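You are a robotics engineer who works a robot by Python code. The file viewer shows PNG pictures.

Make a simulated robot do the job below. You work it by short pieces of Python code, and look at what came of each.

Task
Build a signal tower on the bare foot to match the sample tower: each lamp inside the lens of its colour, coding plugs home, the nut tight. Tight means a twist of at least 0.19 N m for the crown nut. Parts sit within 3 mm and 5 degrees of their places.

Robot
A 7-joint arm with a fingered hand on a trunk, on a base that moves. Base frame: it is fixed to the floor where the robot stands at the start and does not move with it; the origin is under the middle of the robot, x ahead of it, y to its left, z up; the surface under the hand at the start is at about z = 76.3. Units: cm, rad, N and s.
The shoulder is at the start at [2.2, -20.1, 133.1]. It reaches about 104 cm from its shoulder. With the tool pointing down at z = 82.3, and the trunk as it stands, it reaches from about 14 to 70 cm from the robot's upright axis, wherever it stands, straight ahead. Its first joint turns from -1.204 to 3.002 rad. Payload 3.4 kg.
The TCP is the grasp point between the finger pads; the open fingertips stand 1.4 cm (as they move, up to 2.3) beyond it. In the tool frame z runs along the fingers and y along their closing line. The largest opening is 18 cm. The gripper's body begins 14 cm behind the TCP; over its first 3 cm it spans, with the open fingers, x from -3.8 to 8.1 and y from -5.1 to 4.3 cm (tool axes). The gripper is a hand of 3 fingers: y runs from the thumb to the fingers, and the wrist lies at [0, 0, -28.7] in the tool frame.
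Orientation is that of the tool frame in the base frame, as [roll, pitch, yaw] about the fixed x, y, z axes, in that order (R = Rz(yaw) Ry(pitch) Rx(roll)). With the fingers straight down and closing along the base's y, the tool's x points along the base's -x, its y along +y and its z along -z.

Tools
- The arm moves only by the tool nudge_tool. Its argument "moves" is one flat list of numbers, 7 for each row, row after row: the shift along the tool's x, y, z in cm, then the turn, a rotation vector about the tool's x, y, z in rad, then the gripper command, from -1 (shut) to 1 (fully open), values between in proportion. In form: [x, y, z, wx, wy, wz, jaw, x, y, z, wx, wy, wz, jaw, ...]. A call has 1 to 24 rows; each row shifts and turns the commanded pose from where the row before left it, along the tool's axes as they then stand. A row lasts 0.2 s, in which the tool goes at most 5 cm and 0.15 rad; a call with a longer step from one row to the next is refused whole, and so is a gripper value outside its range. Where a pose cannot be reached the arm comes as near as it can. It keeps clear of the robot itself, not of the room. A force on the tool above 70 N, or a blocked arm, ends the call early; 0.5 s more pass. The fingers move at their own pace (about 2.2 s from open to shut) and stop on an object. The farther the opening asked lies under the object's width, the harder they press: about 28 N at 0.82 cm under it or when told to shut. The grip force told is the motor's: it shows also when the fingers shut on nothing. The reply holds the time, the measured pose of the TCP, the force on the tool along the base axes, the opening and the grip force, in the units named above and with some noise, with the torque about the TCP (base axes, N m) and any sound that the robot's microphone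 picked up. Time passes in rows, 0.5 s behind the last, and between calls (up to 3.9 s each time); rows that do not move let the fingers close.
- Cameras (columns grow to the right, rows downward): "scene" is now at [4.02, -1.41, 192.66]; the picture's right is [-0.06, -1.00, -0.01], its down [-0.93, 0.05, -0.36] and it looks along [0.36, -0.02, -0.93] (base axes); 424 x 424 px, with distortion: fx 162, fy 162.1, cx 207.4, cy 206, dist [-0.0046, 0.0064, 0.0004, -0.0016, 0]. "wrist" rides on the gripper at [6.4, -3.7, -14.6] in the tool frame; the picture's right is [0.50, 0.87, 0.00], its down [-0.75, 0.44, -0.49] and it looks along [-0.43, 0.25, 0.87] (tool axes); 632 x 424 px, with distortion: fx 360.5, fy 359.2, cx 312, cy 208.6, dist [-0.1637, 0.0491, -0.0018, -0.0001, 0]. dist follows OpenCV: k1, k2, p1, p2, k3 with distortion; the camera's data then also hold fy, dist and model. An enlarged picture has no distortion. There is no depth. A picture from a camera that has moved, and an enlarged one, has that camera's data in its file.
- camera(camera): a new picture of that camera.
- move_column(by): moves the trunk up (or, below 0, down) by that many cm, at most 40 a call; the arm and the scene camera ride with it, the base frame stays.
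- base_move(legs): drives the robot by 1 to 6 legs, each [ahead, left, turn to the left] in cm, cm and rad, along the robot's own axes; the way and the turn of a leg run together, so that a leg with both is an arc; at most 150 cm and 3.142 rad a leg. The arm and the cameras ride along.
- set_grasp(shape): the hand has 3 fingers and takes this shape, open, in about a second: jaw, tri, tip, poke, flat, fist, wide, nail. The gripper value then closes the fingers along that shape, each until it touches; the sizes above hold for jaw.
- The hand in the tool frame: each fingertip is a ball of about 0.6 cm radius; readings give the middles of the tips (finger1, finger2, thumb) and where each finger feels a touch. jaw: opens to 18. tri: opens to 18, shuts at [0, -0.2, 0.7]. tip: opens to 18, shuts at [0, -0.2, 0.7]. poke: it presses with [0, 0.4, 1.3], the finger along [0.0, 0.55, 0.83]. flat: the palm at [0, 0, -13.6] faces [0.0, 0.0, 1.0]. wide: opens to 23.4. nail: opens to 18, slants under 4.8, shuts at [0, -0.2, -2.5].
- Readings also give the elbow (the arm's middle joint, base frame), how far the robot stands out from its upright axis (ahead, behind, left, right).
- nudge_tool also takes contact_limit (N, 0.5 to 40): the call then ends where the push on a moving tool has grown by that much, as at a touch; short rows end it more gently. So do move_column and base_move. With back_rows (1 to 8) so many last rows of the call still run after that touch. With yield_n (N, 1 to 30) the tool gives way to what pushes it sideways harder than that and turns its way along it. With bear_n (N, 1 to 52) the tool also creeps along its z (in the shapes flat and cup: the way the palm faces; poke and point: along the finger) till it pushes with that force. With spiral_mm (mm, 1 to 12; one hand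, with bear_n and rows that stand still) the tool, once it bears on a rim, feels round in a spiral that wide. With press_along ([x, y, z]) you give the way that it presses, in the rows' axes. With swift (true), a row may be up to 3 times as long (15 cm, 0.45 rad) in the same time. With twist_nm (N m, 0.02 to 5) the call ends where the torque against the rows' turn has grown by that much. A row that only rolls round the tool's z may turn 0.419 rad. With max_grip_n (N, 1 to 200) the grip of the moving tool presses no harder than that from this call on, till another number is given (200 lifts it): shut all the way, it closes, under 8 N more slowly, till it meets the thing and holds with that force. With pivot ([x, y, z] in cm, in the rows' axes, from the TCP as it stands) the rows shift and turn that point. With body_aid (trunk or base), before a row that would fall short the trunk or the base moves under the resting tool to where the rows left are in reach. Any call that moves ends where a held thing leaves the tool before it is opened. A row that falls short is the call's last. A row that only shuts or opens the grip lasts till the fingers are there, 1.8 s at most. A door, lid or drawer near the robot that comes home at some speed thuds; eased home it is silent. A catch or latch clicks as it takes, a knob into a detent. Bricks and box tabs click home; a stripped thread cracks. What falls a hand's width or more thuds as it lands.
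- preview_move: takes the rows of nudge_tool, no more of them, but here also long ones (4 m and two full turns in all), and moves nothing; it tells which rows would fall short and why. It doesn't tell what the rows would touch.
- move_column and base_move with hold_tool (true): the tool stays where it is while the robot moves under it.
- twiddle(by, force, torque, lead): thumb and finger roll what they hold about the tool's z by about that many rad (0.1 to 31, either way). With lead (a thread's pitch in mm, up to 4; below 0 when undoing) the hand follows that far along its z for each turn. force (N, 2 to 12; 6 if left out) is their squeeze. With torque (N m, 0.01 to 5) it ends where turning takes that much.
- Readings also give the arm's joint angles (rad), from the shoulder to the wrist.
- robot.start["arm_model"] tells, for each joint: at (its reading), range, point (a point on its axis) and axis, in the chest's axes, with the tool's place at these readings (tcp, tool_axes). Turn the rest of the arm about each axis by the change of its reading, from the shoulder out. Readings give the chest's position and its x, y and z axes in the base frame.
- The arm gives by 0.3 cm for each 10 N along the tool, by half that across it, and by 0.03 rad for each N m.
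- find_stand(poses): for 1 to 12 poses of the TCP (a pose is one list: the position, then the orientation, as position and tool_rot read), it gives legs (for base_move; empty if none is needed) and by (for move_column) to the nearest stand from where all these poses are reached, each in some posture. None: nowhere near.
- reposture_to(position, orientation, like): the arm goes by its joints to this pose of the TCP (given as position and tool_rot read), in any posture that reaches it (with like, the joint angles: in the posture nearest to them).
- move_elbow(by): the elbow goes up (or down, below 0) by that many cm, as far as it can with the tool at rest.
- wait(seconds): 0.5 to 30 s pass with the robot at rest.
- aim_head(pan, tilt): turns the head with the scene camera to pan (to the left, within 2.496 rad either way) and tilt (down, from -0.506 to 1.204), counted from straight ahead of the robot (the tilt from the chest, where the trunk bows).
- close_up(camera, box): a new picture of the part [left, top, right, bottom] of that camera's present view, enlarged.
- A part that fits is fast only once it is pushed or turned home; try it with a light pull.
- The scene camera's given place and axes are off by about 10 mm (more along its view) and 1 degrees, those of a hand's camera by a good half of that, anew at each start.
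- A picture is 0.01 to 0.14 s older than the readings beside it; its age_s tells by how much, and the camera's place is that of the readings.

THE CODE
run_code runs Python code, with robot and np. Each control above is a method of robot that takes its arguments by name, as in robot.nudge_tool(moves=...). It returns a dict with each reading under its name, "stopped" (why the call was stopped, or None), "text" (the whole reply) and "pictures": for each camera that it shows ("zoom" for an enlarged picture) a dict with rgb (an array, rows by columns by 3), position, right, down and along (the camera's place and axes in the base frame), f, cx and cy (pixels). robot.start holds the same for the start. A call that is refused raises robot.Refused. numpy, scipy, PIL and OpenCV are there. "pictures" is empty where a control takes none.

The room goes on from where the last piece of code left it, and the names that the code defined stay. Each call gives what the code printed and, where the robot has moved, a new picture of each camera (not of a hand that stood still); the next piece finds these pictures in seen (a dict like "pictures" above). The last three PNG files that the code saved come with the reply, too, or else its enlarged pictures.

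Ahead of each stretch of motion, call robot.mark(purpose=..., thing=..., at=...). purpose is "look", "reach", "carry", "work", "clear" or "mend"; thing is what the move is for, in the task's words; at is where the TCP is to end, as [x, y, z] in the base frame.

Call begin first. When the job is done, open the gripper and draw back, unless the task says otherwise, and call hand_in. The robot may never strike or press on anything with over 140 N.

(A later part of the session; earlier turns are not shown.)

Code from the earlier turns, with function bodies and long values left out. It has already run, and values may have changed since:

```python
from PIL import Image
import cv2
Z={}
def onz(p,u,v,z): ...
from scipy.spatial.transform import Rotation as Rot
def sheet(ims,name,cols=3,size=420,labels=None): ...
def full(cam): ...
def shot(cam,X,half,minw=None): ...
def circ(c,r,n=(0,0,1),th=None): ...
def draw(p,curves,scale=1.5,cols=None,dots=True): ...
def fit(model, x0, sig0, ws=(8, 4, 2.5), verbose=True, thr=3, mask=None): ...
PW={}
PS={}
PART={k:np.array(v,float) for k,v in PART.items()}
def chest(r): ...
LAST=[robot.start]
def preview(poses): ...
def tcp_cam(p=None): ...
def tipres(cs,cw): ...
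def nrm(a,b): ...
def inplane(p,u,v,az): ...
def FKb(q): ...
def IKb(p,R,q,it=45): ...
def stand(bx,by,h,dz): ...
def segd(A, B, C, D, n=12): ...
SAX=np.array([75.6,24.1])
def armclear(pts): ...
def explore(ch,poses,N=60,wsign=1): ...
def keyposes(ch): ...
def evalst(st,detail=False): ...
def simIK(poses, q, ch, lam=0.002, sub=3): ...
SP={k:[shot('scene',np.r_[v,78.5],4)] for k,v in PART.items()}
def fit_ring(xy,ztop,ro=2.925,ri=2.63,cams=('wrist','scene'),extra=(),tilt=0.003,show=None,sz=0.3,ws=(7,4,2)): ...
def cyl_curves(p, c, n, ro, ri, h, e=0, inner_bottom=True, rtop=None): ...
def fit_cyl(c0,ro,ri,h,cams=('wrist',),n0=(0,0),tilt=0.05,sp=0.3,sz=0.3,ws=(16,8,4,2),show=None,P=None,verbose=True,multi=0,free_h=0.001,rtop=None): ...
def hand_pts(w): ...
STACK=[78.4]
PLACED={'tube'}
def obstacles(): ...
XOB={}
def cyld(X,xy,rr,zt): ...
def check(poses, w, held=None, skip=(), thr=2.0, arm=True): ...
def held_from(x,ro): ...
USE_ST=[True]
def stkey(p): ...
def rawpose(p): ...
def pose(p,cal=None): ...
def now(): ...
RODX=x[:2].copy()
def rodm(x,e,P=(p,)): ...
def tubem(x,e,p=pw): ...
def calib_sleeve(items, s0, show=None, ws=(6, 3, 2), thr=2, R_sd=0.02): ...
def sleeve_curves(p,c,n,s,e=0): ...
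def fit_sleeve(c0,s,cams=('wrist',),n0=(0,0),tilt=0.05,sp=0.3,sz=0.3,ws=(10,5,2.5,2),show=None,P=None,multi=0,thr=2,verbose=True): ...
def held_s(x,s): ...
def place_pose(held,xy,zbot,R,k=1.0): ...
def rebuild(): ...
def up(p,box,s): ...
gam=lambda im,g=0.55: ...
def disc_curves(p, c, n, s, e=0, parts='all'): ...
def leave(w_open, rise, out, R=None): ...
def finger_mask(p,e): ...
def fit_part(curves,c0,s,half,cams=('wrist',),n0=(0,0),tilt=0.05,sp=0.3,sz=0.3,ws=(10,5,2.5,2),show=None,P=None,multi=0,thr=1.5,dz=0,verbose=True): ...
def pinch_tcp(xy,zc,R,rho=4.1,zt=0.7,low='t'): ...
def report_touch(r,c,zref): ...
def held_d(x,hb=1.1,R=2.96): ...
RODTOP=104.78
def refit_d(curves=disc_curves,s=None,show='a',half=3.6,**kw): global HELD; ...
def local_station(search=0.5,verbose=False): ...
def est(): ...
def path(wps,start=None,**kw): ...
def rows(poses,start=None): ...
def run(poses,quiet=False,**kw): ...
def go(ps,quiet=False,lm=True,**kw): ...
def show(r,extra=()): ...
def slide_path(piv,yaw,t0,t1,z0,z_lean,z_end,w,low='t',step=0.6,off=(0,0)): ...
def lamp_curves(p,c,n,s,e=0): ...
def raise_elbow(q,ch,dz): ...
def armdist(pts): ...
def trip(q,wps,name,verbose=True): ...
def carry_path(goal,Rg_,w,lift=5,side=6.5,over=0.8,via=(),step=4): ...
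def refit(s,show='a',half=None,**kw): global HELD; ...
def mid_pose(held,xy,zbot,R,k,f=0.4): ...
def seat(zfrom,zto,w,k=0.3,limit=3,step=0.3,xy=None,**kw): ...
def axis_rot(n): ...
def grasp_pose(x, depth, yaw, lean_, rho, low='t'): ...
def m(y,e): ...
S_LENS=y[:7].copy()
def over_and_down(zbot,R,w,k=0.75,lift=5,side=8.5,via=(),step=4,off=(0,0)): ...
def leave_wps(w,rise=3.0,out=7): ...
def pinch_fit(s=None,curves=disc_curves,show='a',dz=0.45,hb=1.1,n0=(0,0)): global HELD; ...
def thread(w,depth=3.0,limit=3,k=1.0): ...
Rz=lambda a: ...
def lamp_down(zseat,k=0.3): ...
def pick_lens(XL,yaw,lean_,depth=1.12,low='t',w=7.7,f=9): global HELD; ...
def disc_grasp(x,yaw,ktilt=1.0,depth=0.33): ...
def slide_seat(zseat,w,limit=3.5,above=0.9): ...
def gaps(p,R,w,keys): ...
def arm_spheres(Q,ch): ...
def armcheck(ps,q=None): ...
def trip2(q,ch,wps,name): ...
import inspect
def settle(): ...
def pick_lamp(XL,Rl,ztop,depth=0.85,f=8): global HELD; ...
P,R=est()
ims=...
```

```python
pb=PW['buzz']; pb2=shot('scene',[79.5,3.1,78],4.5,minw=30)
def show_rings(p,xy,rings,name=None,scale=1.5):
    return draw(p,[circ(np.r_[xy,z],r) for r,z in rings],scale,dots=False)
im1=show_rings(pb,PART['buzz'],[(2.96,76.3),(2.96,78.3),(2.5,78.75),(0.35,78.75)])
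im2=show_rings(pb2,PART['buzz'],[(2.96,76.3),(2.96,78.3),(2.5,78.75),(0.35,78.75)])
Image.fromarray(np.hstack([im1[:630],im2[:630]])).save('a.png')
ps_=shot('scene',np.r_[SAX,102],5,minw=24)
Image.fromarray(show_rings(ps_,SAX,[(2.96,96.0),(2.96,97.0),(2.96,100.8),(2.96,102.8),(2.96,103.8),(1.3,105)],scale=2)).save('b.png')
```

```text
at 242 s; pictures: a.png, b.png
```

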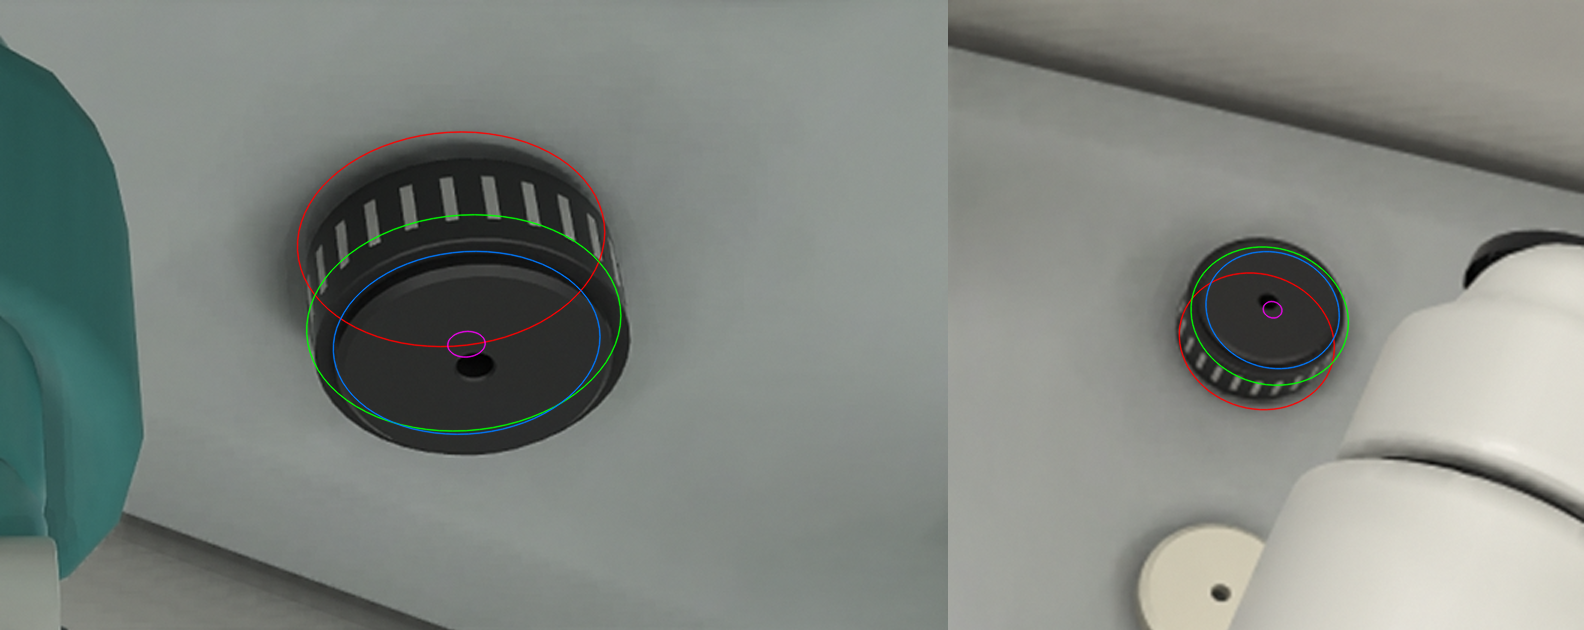

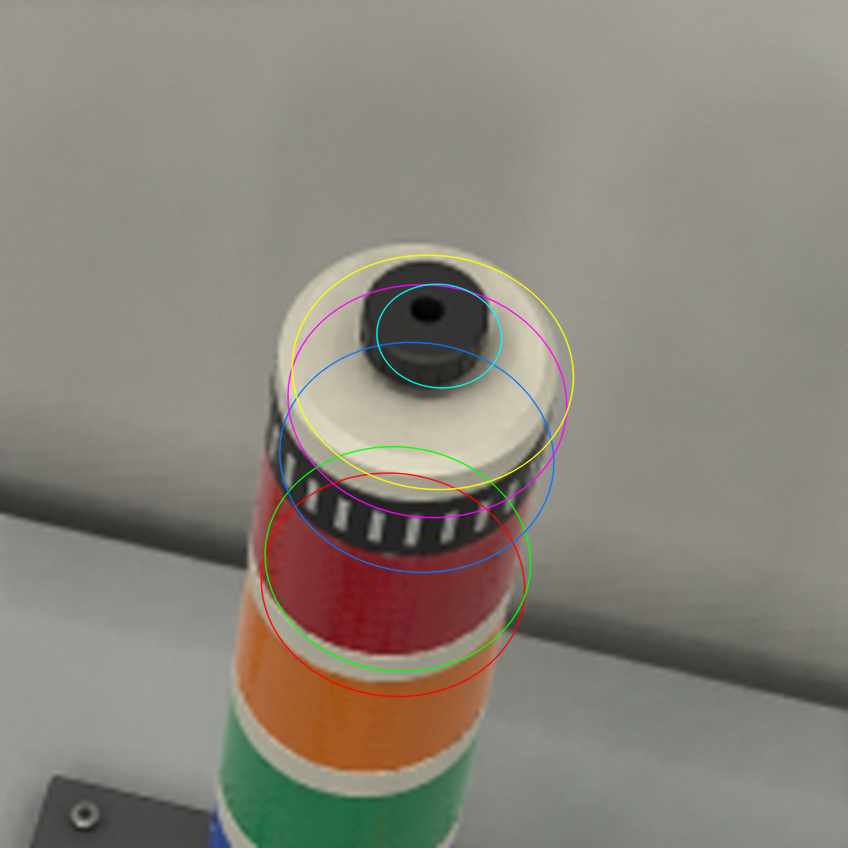

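```python
def fit_shape(P,x0,s0,free,sig,ws=(16,8,4,2.5,2),sp=(0.3,0.3,0.4),thr=1.5):
    def S(x):
        s=np.array(s0,float); s[free]=x[3:]; s[5]=s[3] if not s[4] else s[5]; return s
    m=lambda x,e:[(p,a) for p in P for a in disc_curves(p,x[:3],np.array([0,0,1.]),S(x),e)]
    x=fit(m,[*x0,*np.array(s0)[free]],[*sp,*sig],ws=ws,thr=thr)
    Image.fromarray(np.hstack([draw(q,[a for p,a in m(x,0) if p is q],1.3)[:547] for q in P])).save('a.png')
    return x[:3],S(x)
pb['ws']=1; pb2['ws']=0.5
cB,S_BUZ=fit_shape([pb,pb2],[79.6,3.2,78.75],[2.96,2.0,2.5,0.45,0,0.45,0.35],[1,2,3],[0.1,0.1,0.1])
print(cB,S_BUZ)
import shutil; shutil.copy('a.png','b.png')
pc=PW['cap']; pc['ws']=1
cC,S_CAP=fit_shape([pc],[68.13,2.04,77.2],[2.96,0.8,2.6,0.3,0,0.3,0.35],[1,2,3],[0.2,0.2,0.2],sp=(0.3,0.3,0.1))
print(cC,S_CAP)
```

```text
fit [79.696, 3.34, 78.61, 1.937, 2.67, 0.396] n 343 in 321 med 0.25
[79.7   3.34 78.61] [2.96 1.94 2.67 0.4  0.   0.4  0.35]
fit [68.389, 2.429, 76.816, 1.001, 2.959, -0.0] n 181 in 176 med 0.23
[68.39  2.43 76.82] [ 2.96  1.    2.96 -0.    0.   -0.    0.35]
at 242 s; pictures: b.png, a.png
```

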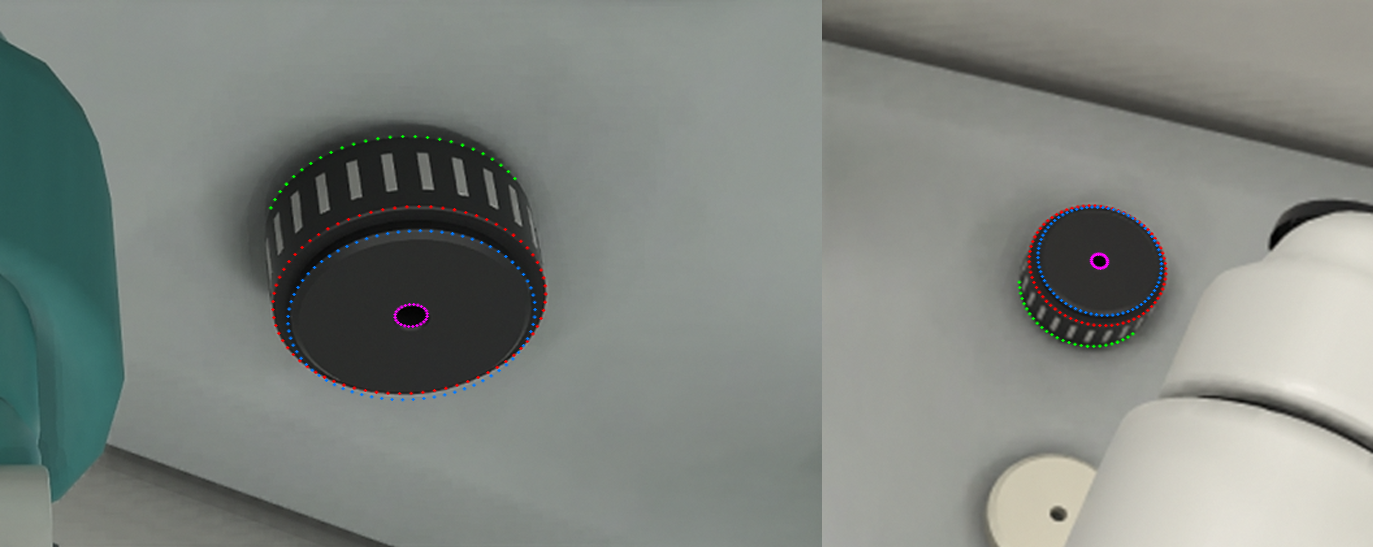

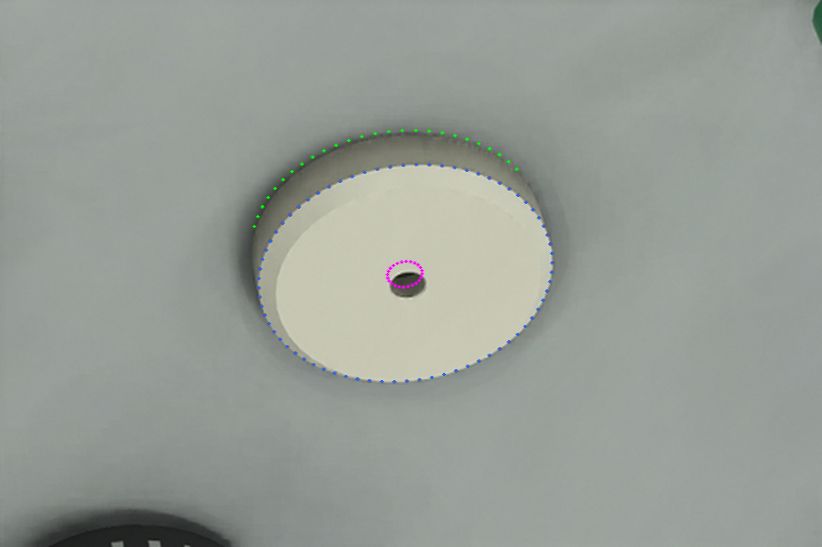

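```python
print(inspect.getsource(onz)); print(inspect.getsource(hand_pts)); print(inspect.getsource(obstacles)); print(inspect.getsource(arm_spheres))
p=robot.close_up(camera='scene',box=[300,180,400,280])['pictures']['zoom']; p['cam']='scene'; PWALL=p
Image.fromarray(cv2.resize(p['rgb'],None,fx=2,fy=2,interpolation=cv2.INTER_CUBIC)).save('a.png')
print(pb2['rgb'].shape)
for uv in ((0,32),(423,128)):
    print(onz(pb2,uv,76.3))
```

```text
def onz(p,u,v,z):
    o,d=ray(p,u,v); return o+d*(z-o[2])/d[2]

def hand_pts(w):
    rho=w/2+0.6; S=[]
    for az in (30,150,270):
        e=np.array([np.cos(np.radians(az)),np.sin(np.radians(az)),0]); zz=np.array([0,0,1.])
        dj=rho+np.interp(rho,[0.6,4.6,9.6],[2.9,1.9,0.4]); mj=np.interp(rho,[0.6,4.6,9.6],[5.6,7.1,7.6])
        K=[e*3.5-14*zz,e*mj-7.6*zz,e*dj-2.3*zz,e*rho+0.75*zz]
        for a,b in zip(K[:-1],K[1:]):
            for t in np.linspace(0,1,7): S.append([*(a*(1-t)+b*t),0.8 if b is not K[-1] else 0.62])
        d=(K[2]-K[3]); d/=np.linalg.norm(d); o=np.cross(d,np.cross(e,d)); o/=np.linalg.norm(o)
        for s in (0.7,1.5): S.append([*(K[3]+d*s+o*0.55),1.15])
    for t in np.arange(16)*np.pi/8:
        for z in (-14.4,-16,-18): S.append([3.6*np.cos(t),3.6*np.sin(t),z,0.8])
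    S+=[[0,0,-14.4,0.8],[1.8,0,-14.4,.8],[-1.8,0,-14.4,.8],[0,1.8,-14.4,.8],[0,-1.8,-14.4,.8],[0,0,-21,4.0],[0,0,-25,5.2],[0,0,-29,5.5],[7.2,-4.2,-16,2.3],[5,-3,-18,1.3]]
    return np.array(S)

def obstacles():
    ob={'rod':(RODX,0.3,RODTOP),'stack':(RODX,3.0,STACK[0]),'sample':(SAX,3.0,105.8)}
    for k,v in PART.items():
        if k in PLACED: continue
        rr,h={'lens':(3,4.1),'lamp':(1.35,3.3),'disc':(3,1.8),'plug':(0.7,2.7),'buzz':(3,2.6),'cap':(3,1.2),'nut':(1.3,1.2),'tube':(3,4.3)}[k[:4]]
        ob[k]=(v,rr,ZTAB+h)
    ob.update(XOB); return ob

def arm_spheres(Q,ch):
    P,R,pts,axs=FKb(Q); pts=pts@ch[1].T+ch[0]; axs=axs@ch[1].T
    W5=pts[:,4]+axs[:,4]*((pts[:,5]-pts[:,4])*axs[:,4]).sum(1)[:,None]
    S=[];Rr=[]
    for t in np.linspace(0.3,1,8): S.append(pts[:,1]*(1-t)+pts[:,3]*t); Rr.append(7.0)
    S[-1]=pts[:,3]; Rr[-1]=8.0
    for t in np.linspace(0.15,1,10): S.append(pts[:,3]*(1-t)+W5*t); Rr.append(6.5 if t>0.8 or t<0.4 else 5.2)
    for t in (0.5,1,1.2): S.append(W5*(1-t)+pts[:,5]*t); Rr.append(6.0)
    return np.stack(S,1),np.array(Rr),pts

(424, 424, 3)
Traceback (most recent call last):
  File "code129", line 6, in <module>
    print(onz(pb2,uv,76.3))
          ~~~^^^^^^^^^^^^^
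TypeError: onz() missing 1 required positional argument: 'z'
at 242 s; pictures: a.png
```

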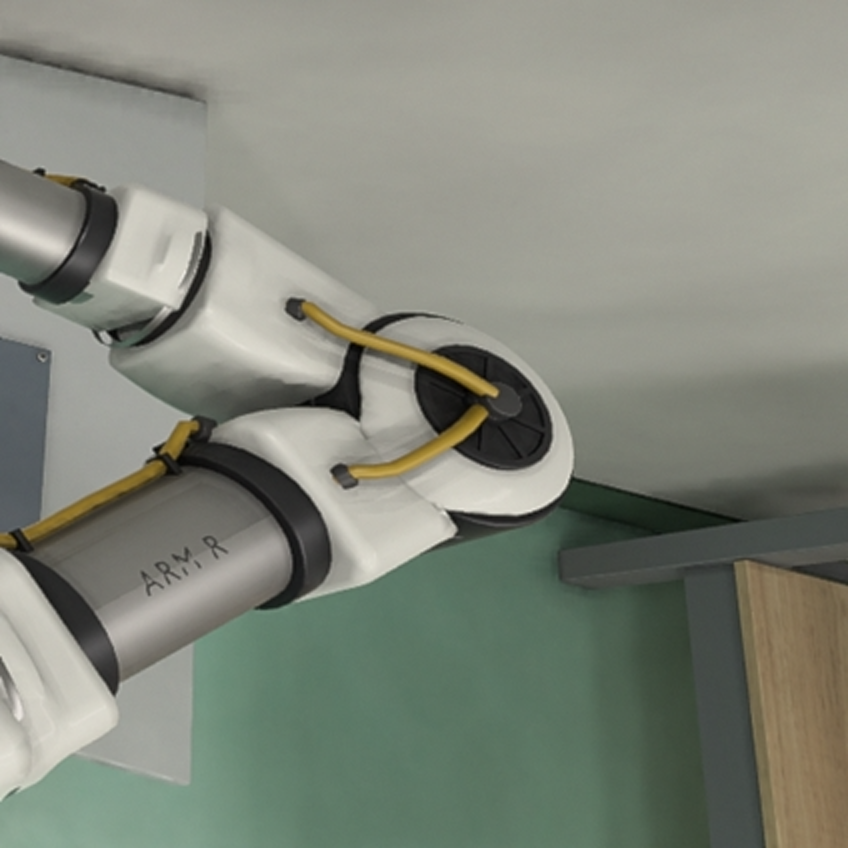

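```python
for uv in ((0,32),(423,128)): print('table edge',onz(pb2,*uv,76.3))
print('table corner',onz(PWALL,103,50,76.3), 'wall foot',onz(PWALL,281,252,0),onz(PWALL,330,265,0))
P,R=est(); ch=chest(LAST[0])
xb=np.r_[cB,0,0]
for yaw in (115,90,60):
    g,Rg_=disc_grasp(xb,yaw,depth=0.75)
    ps=path([(P+[0,0,7.6],R,7.7),(np.array([53,4,107.]),R,7.7),(g+[-1,0,9],Rg_,7.8),(g+[0,0,4],Rg_,7.8)],step=4.5,blend=2.0)
    H=hand_pts(7.8); X=H[:,:3]@Rg_.T+g
    print(yaw,'max x',(X[:,0]+H[:,3]).max().round(1)); check(ps,7.7,arm=False,skip=('stack',)); q=armcheck(ps+[(g,Rg_,7.7)])
    S,Rr,pts=arm_spheres(q[None],ch); print('  arm max x',(S[0,:,0]+Rr).max())
    q=trip2(q,ch,[(g+[0,0,5],Rg_),(np.array([50,4,108.5]),Rg_),(np.r_[RODX,108],Rg_),(np.r_[RODX,102.5],Rg_)],'back')
```

```text
table edge [88.65 17.59 76.3 ]
table edge [89.81 -7.63 76.3 ]
table corner [ 91.82 -53.57  76.3 ] wall foot [  96.73 -150.03    0.  ] [  97.09 -162.7     0.  ]
115 max x 88.8
clearances under 2.0: {} 
arm: q [ 1.1   0.63 -1.3   0.59 -1.77  1.25 -0.14] elbow [ 49. -10. 119.] gap rod 12.4 stack 13.8 sample 10.9 err 0.0 margin 0.13
  arm max x 88.1200445804687
  back    [ 1.23  1.31 -1.26  2.29 -1.65  1.61  0.88] elb [ 38. -31. 130.] rod 14 sample 11 err 0.0 margin 0.22
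90 max x 87.6
clearances under 2.0: {} 
arm: q [ 1.1   0.62 -1.28  0.59 -1.79  1.25  0.29] elbow [ 49. -10. 119.] gap rod 12.3 stack 13.7 sample 10.9 err 0.0 margin 0.13
  arm max x 88.11582952758503
  back    [ 1.22  1.31 -1.24  2.29 -1.65  1.62  1.31] elb [ 38. -31. 130.] rod 13 sample 11 err 0.0 margin 0.22
60 max x 86.6
clearances under 2.0: {} 
arm: q [ 1.09  0.62 -1.26  0.59 -1.8   1.26  0.82] elbow [ 49. -10. 119.] gap rod 12.2 stack 13.6 sample 10.9 err 0.0 margin 0.13
  arm max x 88.11038862495946
  back    [ 1.2   1.31 -1.22  2.29 -1.65  1.62  1.84] elb [ 38. -31. 130.] rod 13 sample 11 err 0.0 margin 0.22
at 242 s; pictures: none, as the robot has not moved
```

```python
def wallgap(ps):
    ch=chest(LAST[0]); Q=np.array([a for a,e in simIK(ps,LAST[0]['joint angles'],ch)]); S,Rr,pts=arm_spheres(Q,ch)
    H=hand_pts(7.8); X=np.array([H[:,:3]@p[1].T+p[0] for p in ps]); wx=lambda y: 89.7-0.046*(y-3)
    print('wall gap arm %.1f hand %.1f'%((wx(S[...,1])-S[...,0]-Rr).min(),(wx(X[...,1])-X[...,0]-H[:,3]).min()))
g,Rg_=grasp_pose(xb,0.9,95,7,3.4,105)
print('lean dir',(-Rg_[:2,2]).round(3), g)
ps=path([(P+[0,0,7.6],R,7.7),(np.array([53,4,107.]),R,7.7),(g+[-1,0,9],Rg_,7.8),(g+[0,0,4],Rg_,7.8)],step=4.5,blend=2.0)
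check(ps,7.7,arm=False,skip=('stack',)); q=armcheck(ps+[(g,Rg_,7.7)]); wallgap(ps+[(g,Rg_,7.7)]); preview(ps)
q=trip2(q,ch,[(g+[0,0,5],Rg_),(np.array([50,4,108.5]),Rg_),(np.r_[RODX,108],Rg_),(np.r_[RODX,102.5],Rg_)],'back')
```

```text
lean dir [-0.12  0.02] [79.62  3.36 78.38]
clearances under 2.0: {'buzz': '2.0@13'} 
arm: q [ 1.07  0.72 -1.3   0.83 -1.88  1.16  0.38] elbow [ 47. -13. 119.] gap rod 14.8 stack 15.5 sample 10.0 err 0.0 margin 0.13
wall gap arm 4.1 hand 3.1
14 rows: every row is in reach | fingertips at the last pose, as now bent (base frame): [[77.9, -0.6, 81.6], [77.3, 7.0, 81.3], [84.1, 3.8, 82.2]]
  back    [ 1.24  1.3  -1.25  2.39 -1.76  1.63  1.32] elb [ 38. -31. 130.] rod 15 sample 10 err 0.0 margin 0.12
at 242 s; pictures: scene, wrist
```

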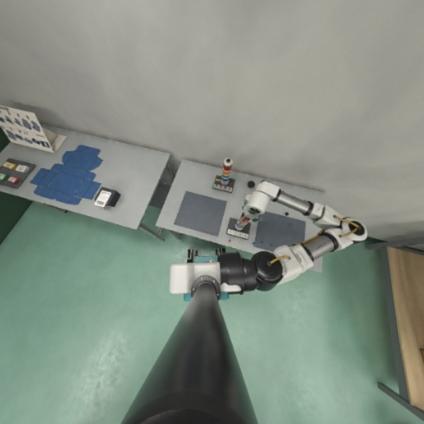

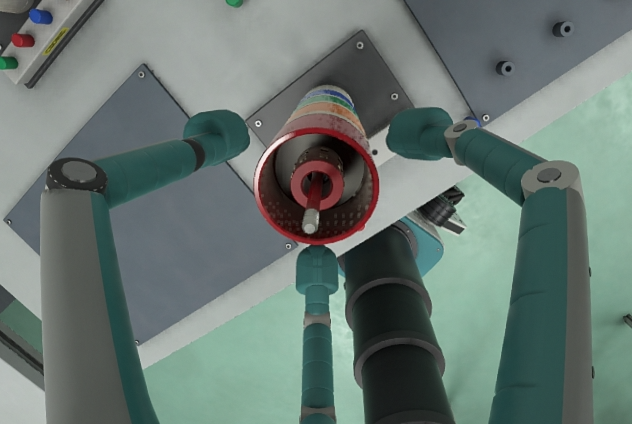

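```python
robot.mark(purpose='reach',thing='buzzer',at=[float(v) for v in g])
r=go(ps)
pw=shot('wrist',cB,4.2,minw=40); pw['ws']=1
xb=fit_part(disc_curves,cB,S_BUZ,4.2,tilt=0.02,multi=0.25,ws=(12,6,3,2),show='a',P=[pw])
Z['buzz_w']=pw
pc2=shot('wrist',[68.3,2.3,77.3],4.2,minw=40)
if pc2: Image.fromarray(pc2['rgb']).save('b.png')
```

```text
t 245.2 | F [-0.4, 0.2, -0.3] | grip 7.77/0.1N | tips [[3.88, 2.16, 0.68], [-3.86, 2.23, 0.77], [-0.08, -4.53, 0.72]] | q [1.086, 0.766, -1.251, 0.941, -1.918, 1.244, 0.428]
   at [79.63  3.41 82.21] miss [ 0.01  0.05 -0.17] mrad [1.7 2.3 4.8] marks 4 elbow [47.33, -14.91, 120.85]
   part at [79.763, 3.383, 78.573] tilt deg [ 0.34 -0.03] score 111 / 194
at 245 s; pictures: scene, wrist, a.png, b.png
```

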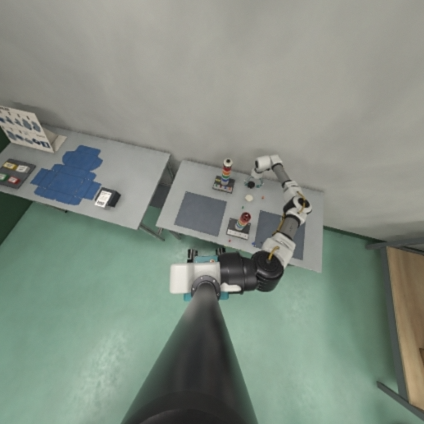

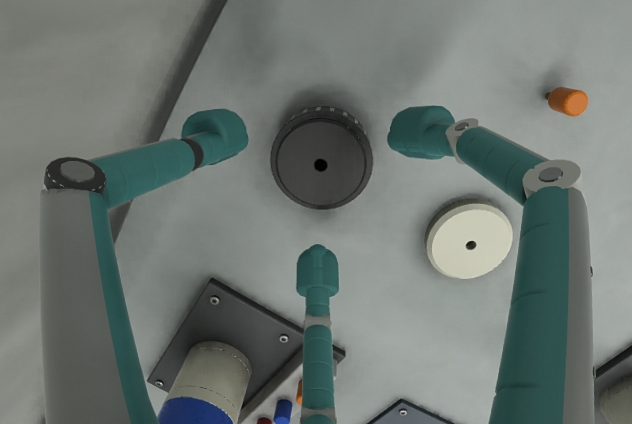

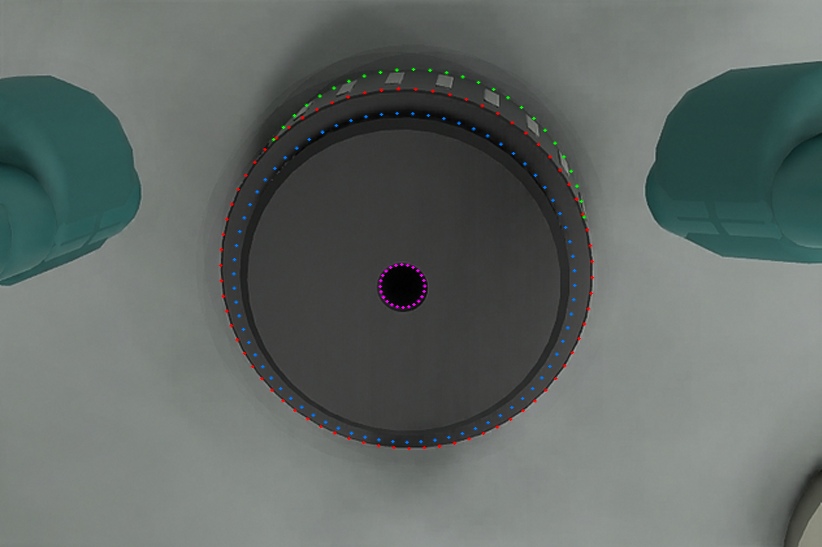

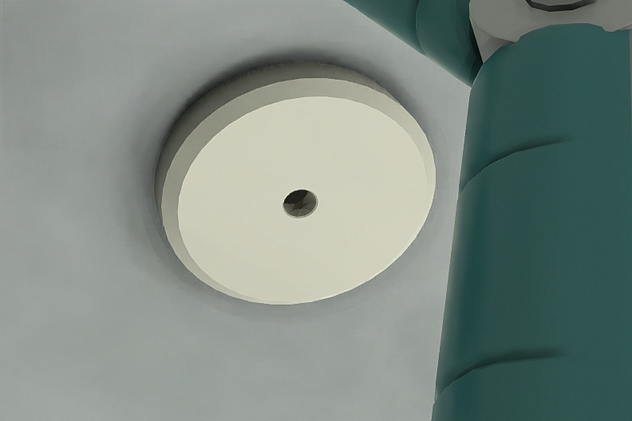

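```python
cB,S_BUZ=fit_shape([pw,pb],xb[:3],[2.96,1.94,2.46,0.5,0,0.5,0.37],[1,2,3,6],[0.1,0.05,0.1,0.03],ws=(5,3,2,2),sp=(0.1,0.1,0.2))
print(cB,S_BUZ); shutil.copy('a.png','b.png')
pc2['ws']=1; Z['cap_w']=pc2
cC,S_CAP=fit_shape([pc2,pc],[68.3,2.3,77.3],[2.96,0.95,2.55,0.35,0,0.35,0.37],[0,1,2,3,6],[0.05,0.1,0.05,0.1,0.03],ws=(10,6,3,2,2),sp=(0.2,0.2,0.2))
print(cC,S_CAP)
Z['plugO_w']=shot('wrist',[71,-8,78],2.2,minw=40); Image.fromarray(Z['plugO_w']['rgb']).save('c.png')
```

```text
fit [79.757, 3.39, 78.555, 1.948, 2.449, 0.43, 0.372] n 371 in 341 med 0.25
[79.76  3.39 78.56] [2.96 1.95 2.45 0.43 0.   0.43 0.37]
fit [68.22, 2.237, 77.065, 2.944, 1.026, 2.646, 0.308, 0.352] n 362 in 339 med 0.26
[68.22  2.24 77.06] [2.94 1.03 2.65 0.31 0.   0.31 0.35]
at 245 s; pictures: b.png, a.png, c.png
```

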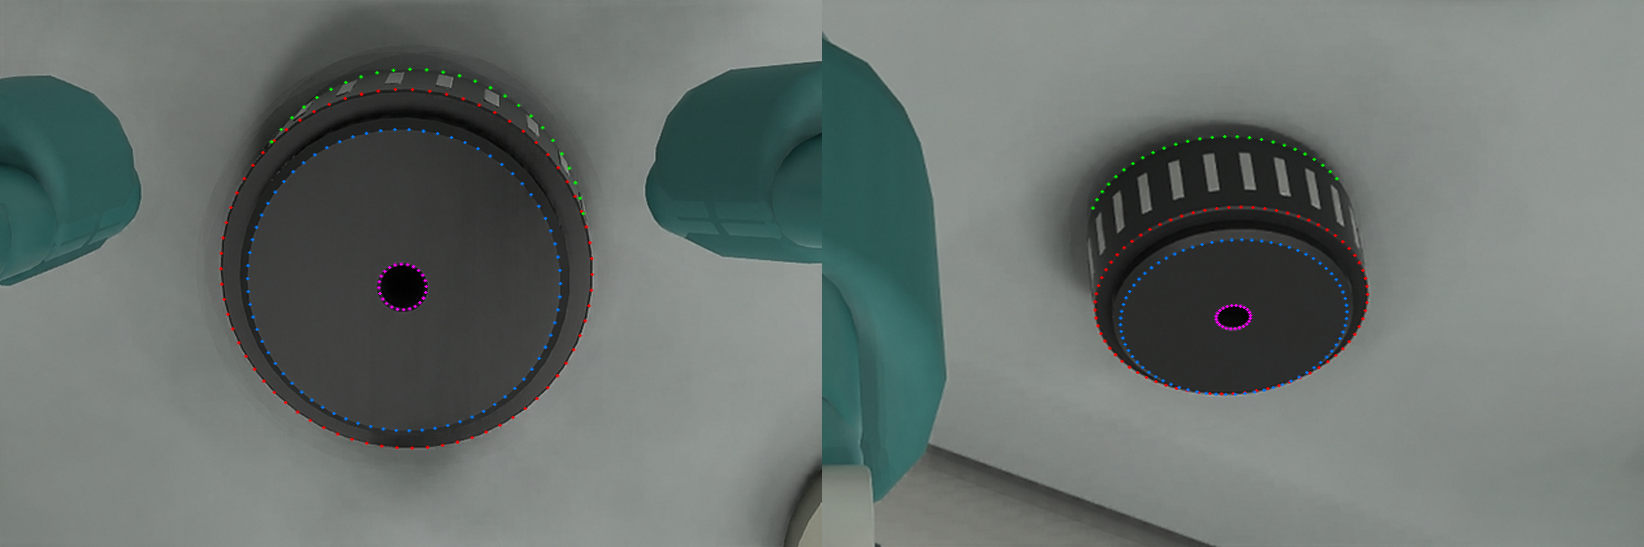

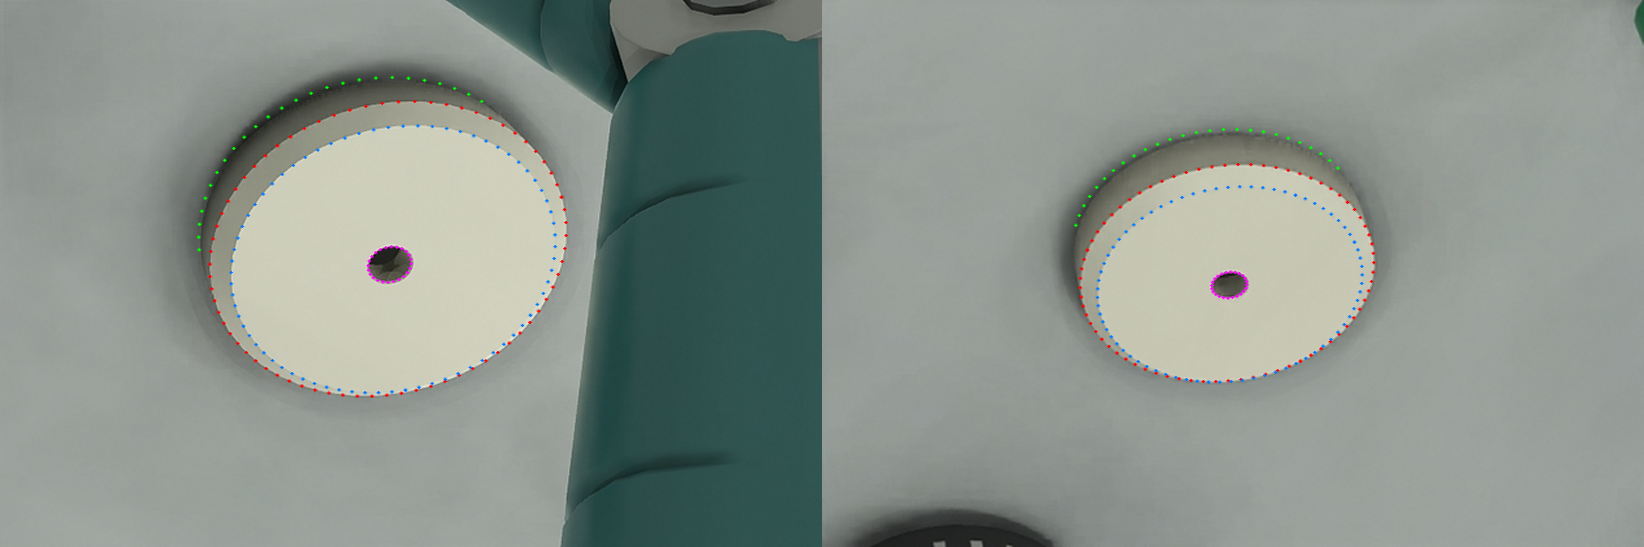

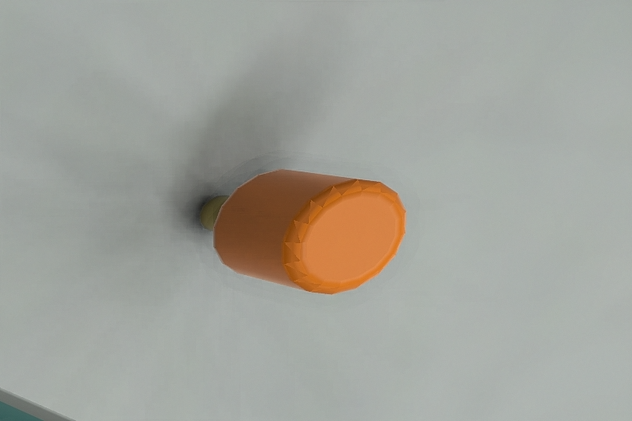

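```python
xb=np.r_[cB,0,0]
g,Rg_=grasp_pose(xb,0.85,95,7,3.4,105)
ps=path([(g+[0,0,0.3],Rg_,7.7)],step=2.0)+[(g,Rg_,7.0),(g,Rg_,0.0)]
r=go(ps,max_grip_n=9)
x=fit_part(disc_curves,cB,S_BUZ,3.8,tilt=0.08,multi=0.15,ws=(10,5,3,2),show='a'); report_touch(r,x,x[2]-1.95)
HELD=held_d(x,2.25); print(HELD)
```

```text
t 247.9 | F [0.5, 0.6, 1.0] | grip 5.63/8.7N | tips [[2.86, 1.76, 0.72], [-2.94, 1.77, 0.72], [0.06, -3.41, 0.59]] | q [1.056, 0.733, -1.258, 0.873, -1.918, 1.192, 0.41] | touch [[2.54, 1.47, 0.72], [-2.6, 1.43, 0.68], [-0.01, -2.86, 0.61]]
   at [79.59  3.45 78.43] miss [-0.1   0.04  0.05] mrad [ 2.6  2.4 -4.9] marks 2 elbow [47.45, -13.98, 118.58]
   part at [79.58, 3.409, 78.553] tilt deg [-1.17 -0.04] score 149 / 194
   fingertips radius [3.29 3.39 3.46] height [0.99 0.82 1.64]
   touch radius [2.87 2.93 2.92] height [1.01 0.91 1.55]
(array([-0.02,  0.21,  2.12]), array([ 0.03, -0.1 , -1.  ]), 2.96, 2.25)
at 248 s; pictures: scene, wrist, a.png
```

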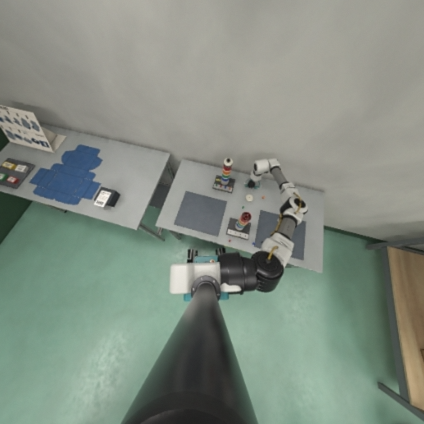

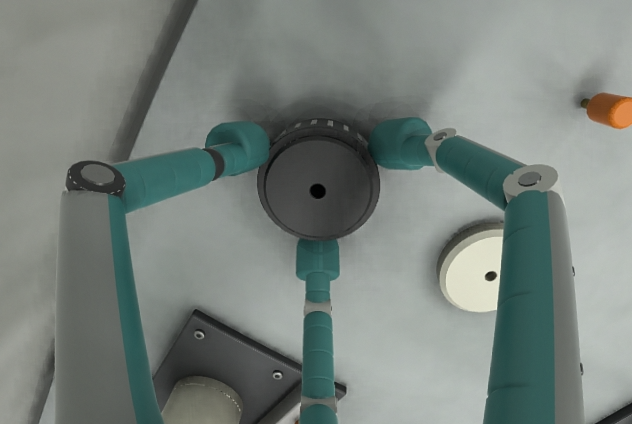

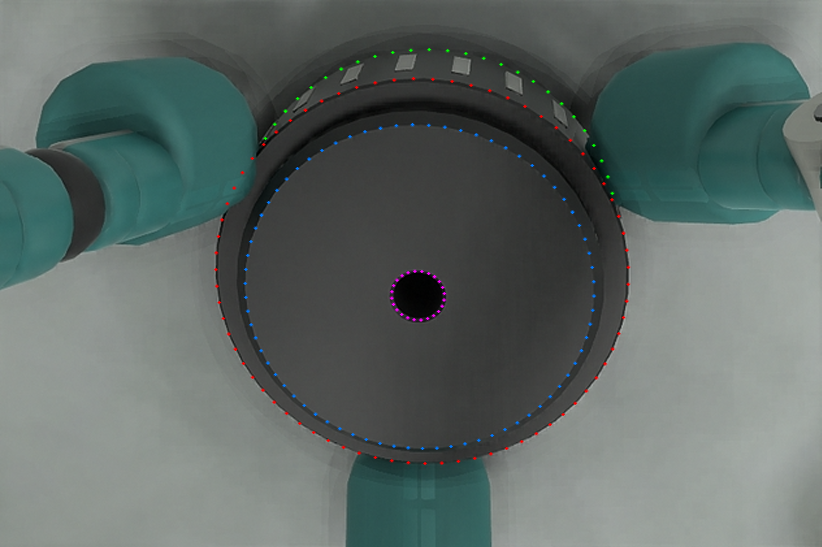

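```python
PLACED.add('buzz')
RT=np.array([43.59,4.26])
Pn,Rn=est()
goal,R1=place_pose(HELD,RT,RODTOP+0.75,Rz(12)@Rn,0.8)
ps=carry_path(goal,R1,0,lift=6,step=4.5)
check(ps,5.6,HELD,arm=False); armcheck(ps); wallgap(ps); preview(ps)
robot.mark(purpose='carry',thing='buzzer',at=[float(RODX[0]),float(RODX[1]),102.7])
r=go(ps,max_grip_n=9)
x=refit_d(s=S_BUZ)
```

```text
clearances under 2.0: {'held-rod': '1.8@11'} 
arm: q [ 1.29  1.31 -1.13  2.38 -1.6   1.72  1.09] elbow [ 38. -31. 131.] gap rod 15.8 stack 16.6 sample 10.3 err 0.0 margin 0.13
wall gap arm 4.1 hand 3.1
13 rows: every row is in reach | fingertips at the last pose, as now bent (base frame): [[42.9, 1.2, 106.9], [41.2, 6.8, 106.7], [46.8, 5.4, 107.4]]
t 251.0 | F [-0.3, 0.5, -1.1] | grip 5.6/8.8N | tips [[2.86, 1.76, 0.72], [-2.95, 1.75, 0.68], [0.06, -3.41, 0.59]] | q [1.265, 1.271, -1.093, 2.386, -1.62, 1.749, 1.134] | touch [[2.55, 1.53, 0.67], [-2.61, 1.58, 0.71], [-0.04, -2.92, 0.56]]
Traceback (most recent call last):
  File "code135", line 8, in <module>
    r=go(ps,max_grip_n=9)
  File "code51", line 36, in go
    P0=est()[0]; r=run(ps,quiet,**kw); n=local_station() if lm else 0; P1,R1=now()
                                         ~~~~~~~~~~~~~^^
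  File "code51", line 4, in local_station
    ob=marks('wrist',search,store=False); USE_ST[0]=True
  File "code17", line 45, in marks
    P,R=RT(LAST[0]); o,Rc=rawpose(FULL['wrist']); MOUNT.append(np.r_[R.T@(o-P),Rot.from_matrix(R.T@Rc).as_rotvec()])
        ~~^^^^^^^^^
TypeError: 'numpy.ndarray' object is not callable
at 251 s; pictures: scene, wrist, 2017_zoom.png, 2018_zoom.png, 2019_zoom.png
```

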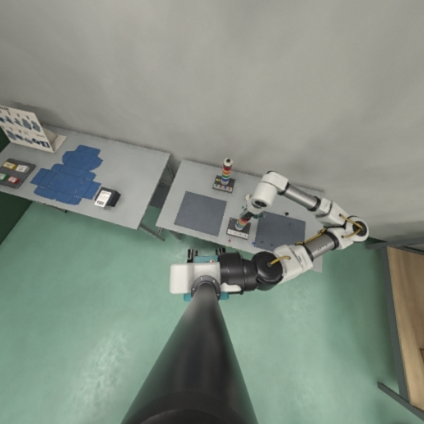

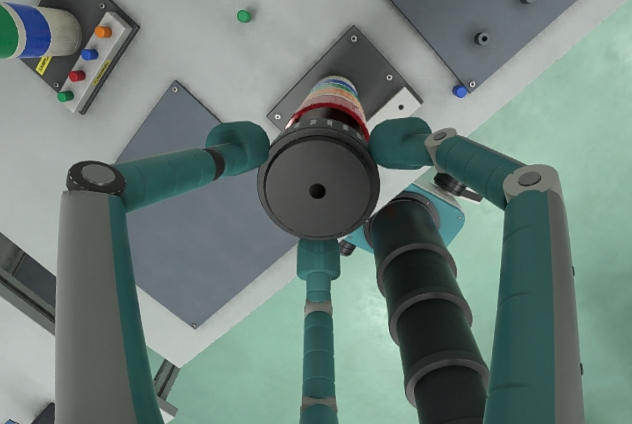

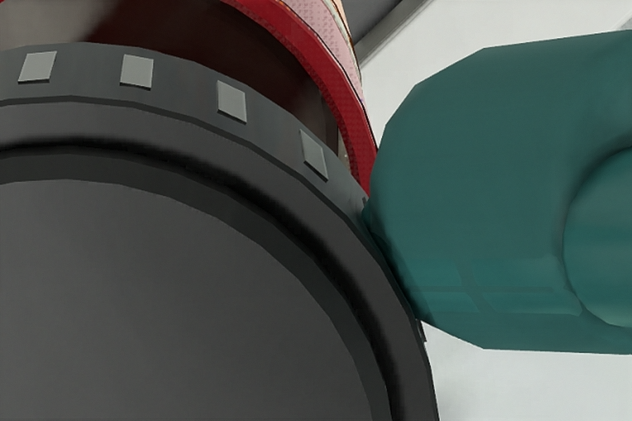

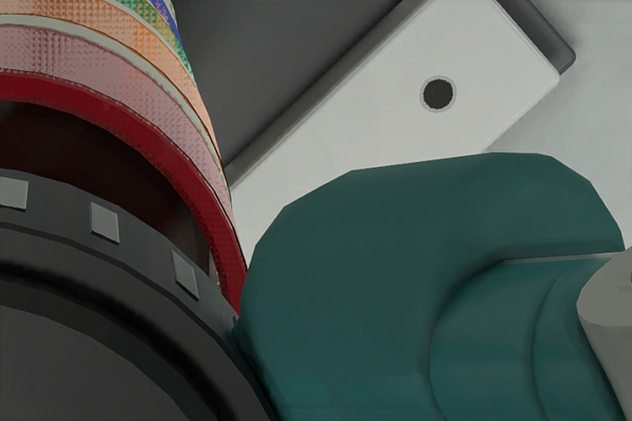

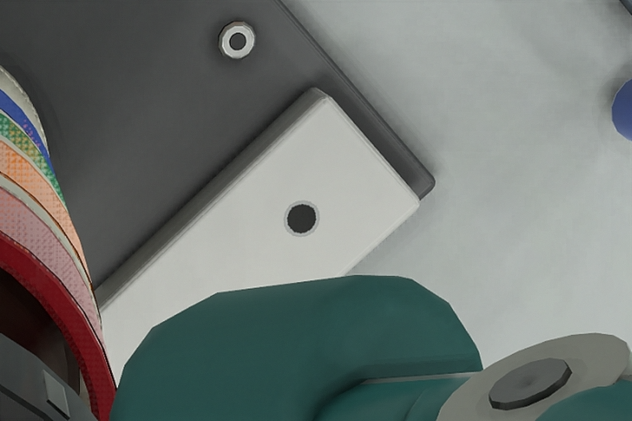

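```python
TIPXY=np.array([43.59,4.26])
def RT(r): return np.array(r['position'],float),Rot.from_euler('xyz',r['tool_rot']).as_matrix()
USE_ST[0]=True
import types,dis,builtins
def gl_names(co):
    s={i.argval for i in dis.get_instructions(co) if i.opname=='LOAD_GLOBAL'}
    for c in co.co_consts:
        if isinstance(c,types.CodeType): s|=gl_names(c)
    return s
used=set()
for k,v in list(globals().items()):
    if isinstance(v,types.FunctionType) and v.__code__.co_filename.startswith('code'): used|=gl_names(v.__code__)
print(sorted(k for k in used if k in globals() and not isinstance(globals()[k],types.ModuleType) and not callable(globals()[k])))
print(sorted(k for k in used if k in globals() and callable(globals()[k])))
settle()
x=refit_d(s=S_BUZ)
```

```text
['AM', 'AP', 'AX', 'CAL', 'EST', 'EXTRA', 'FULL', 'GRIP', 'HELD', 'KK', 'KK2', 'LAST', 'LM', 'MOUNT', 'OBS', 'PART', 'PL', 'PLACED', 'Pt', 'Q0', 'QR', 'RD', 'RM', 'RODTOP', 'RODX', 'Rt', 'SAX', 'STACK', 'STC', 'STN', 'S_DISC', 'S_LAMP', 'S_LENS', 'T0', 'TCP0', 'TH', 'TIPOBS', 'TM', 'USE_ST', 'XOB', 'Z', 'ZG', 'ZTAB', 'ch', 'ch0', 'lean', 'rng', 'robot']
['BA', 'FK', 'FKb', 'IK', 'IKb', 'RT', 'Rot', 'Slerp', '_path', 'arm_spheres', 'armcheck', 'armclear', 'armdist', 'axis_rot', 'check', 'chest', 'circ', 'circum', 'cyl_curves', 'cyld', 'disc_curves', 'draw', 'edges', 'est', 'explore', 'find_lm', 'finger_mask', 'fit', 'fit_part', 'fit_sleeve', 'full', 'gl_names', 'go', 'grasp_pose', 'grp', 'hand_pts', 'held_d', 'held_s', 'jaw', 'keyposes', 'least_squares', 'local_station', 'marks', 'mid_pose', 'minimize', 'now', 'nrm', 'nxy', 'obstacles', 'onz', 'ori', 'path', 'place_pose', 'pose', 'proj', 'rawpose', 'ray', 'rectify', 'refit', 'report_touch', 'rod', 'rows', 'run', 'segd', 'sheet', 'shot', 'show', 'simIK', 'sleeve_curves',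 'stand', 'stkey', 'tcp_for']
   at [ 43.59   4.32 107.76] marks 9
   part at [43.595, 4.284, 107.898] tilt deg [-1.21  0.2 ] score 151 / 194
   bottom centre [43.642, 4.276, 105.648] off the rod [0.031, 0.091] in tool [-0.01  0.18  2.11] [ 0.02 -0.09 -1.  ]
at 251 s; pictures: a.png
```

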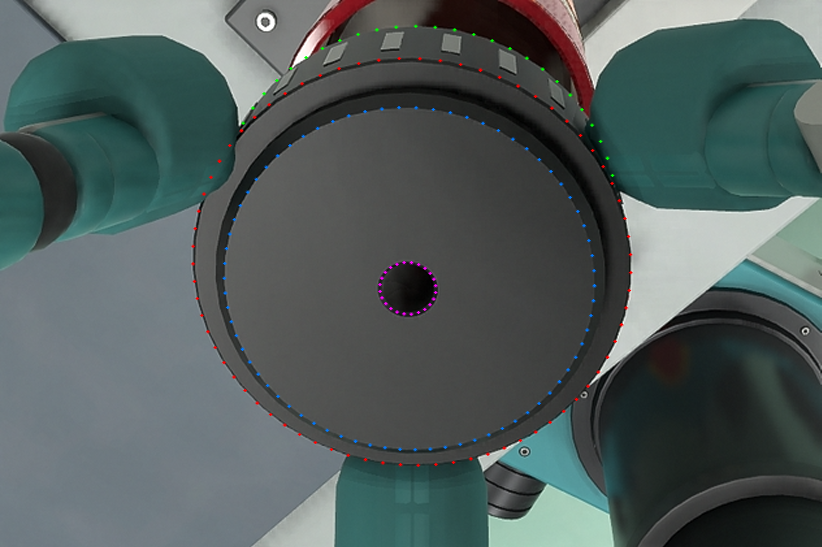

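```python
def thread(w,depth=3.0,limit=3,k=1.0,xy=None):
    Pn,Rn=est(); g1,R1=place_pose(HELD,TIPXY if xy is None else xy,RODTOP+0.2,Rn,k)
    ps=[(g1,R1,w)]+path([(g1-[0,0,depth],R1,w)],start=(g1,R1),step=0.35,ease=False)
    return go(ps,contact_limit=limit)
r=thread(0,3.3,k=0.8)
x=refit_d(s=S_BUZ)
```

```text
t 253.7 | F [1.0, -1.5, 0.1] | grip 5.6/8.7N | tips [[2.86, 1.76, 0.72], [-2.89, 1.78, 0.73], [0.06, -3.41, 0.59]] | q [1.18, 1.283, -1.138, 2.375, -1.702, 1.674, 1.114] | touch [[2.55, 1.55, 0.75], [-2.68, 1.65, 0.65], [-0.04, -2.85, 0.59]]
   at [ 43.52   4.33 103.73] miss [-0.05  0.03 -0.07] mrad [0.6 7.3 0.4] marks 7 elbow [38.66, -30.8, 129.16]
   part at [43.555, 4.275, 103.866] tilt deg [0.06 0.1 ] score 151 / 194
   bottom centre [43.552, 4.271, 101.616] off the rod [-0.059, 0.086] in tool [0.01 0.16 2.11] [ 0.02 -0.09 -1.  ]
at 254 s; pictures: scene, wrist, a.png
```

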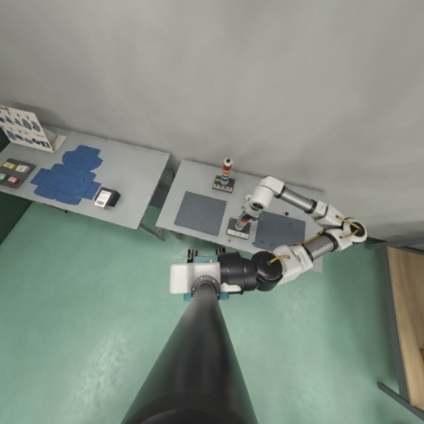

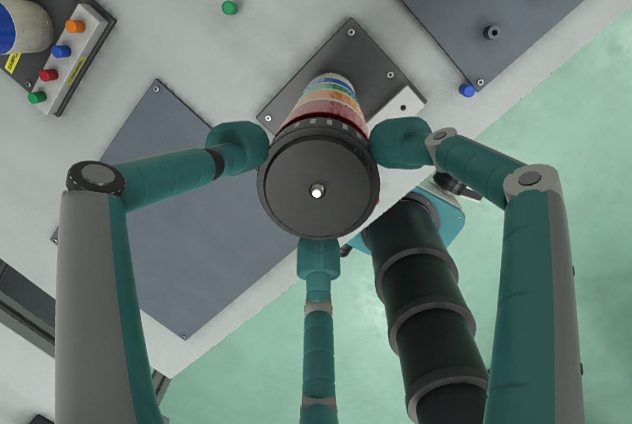

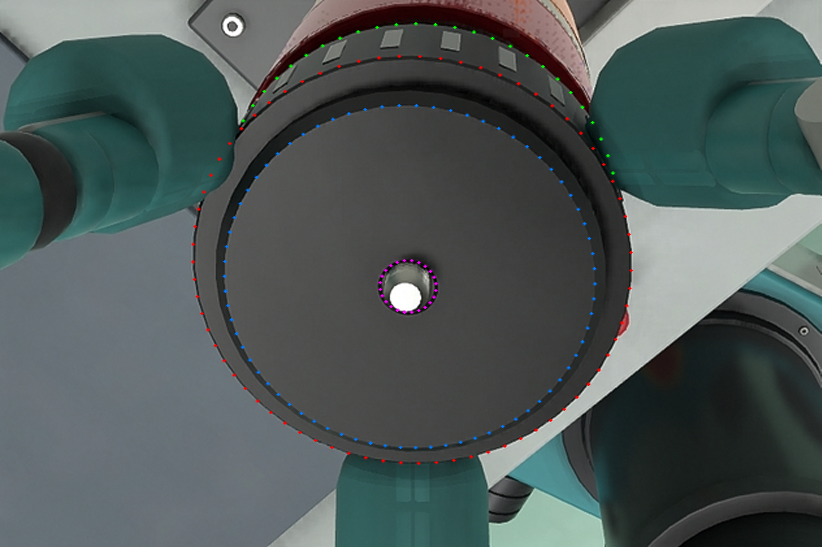

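```python
P,R=est()
r=go(path([(P+[0.05,-0.05,-1.6],R,0)],step=0.3,ease=False),contact_limit=4)
x=refit_d(s=S_BUZ)
```

```text
STOP stopped in row 6: the force on the tool changed by as much as was aske | t 255.5 | F [0.7, 0.3, 2.1] | grip 5.5/8.9N | tips [[2.86, 1.76, 0.72], [-2.89, 1.78, 0.73], [-0.05, -3.29, 0.66]] | q [1.157, 1.29, -1.147, 2.375, -1.728, 1.651, 1.108] | touch [[2.52, 1.48, 0.76], [-2.62, 1.37, 0.71], [-0.03, -3.03, 0.71]]
   at [ 43.47   4.34 102.73] miss [-0.11  0.06 -0.01] mrad [-0.9  1.3  0.8] marks 7 elbow [38.47, -30.81, 128.94]
   part at [43.546, 4.317, 102.94] tilt deg [-0.6   0.67] score 158 / 194
   bottom centre [43.569, 4.291, 100.69] off the rod [-0.042, 0.106] in tool [0.03 0.09 2.04] [ 0.01 -0.08 -1.  ]
at 255 s; pictures: scene, wrist, a.png
```

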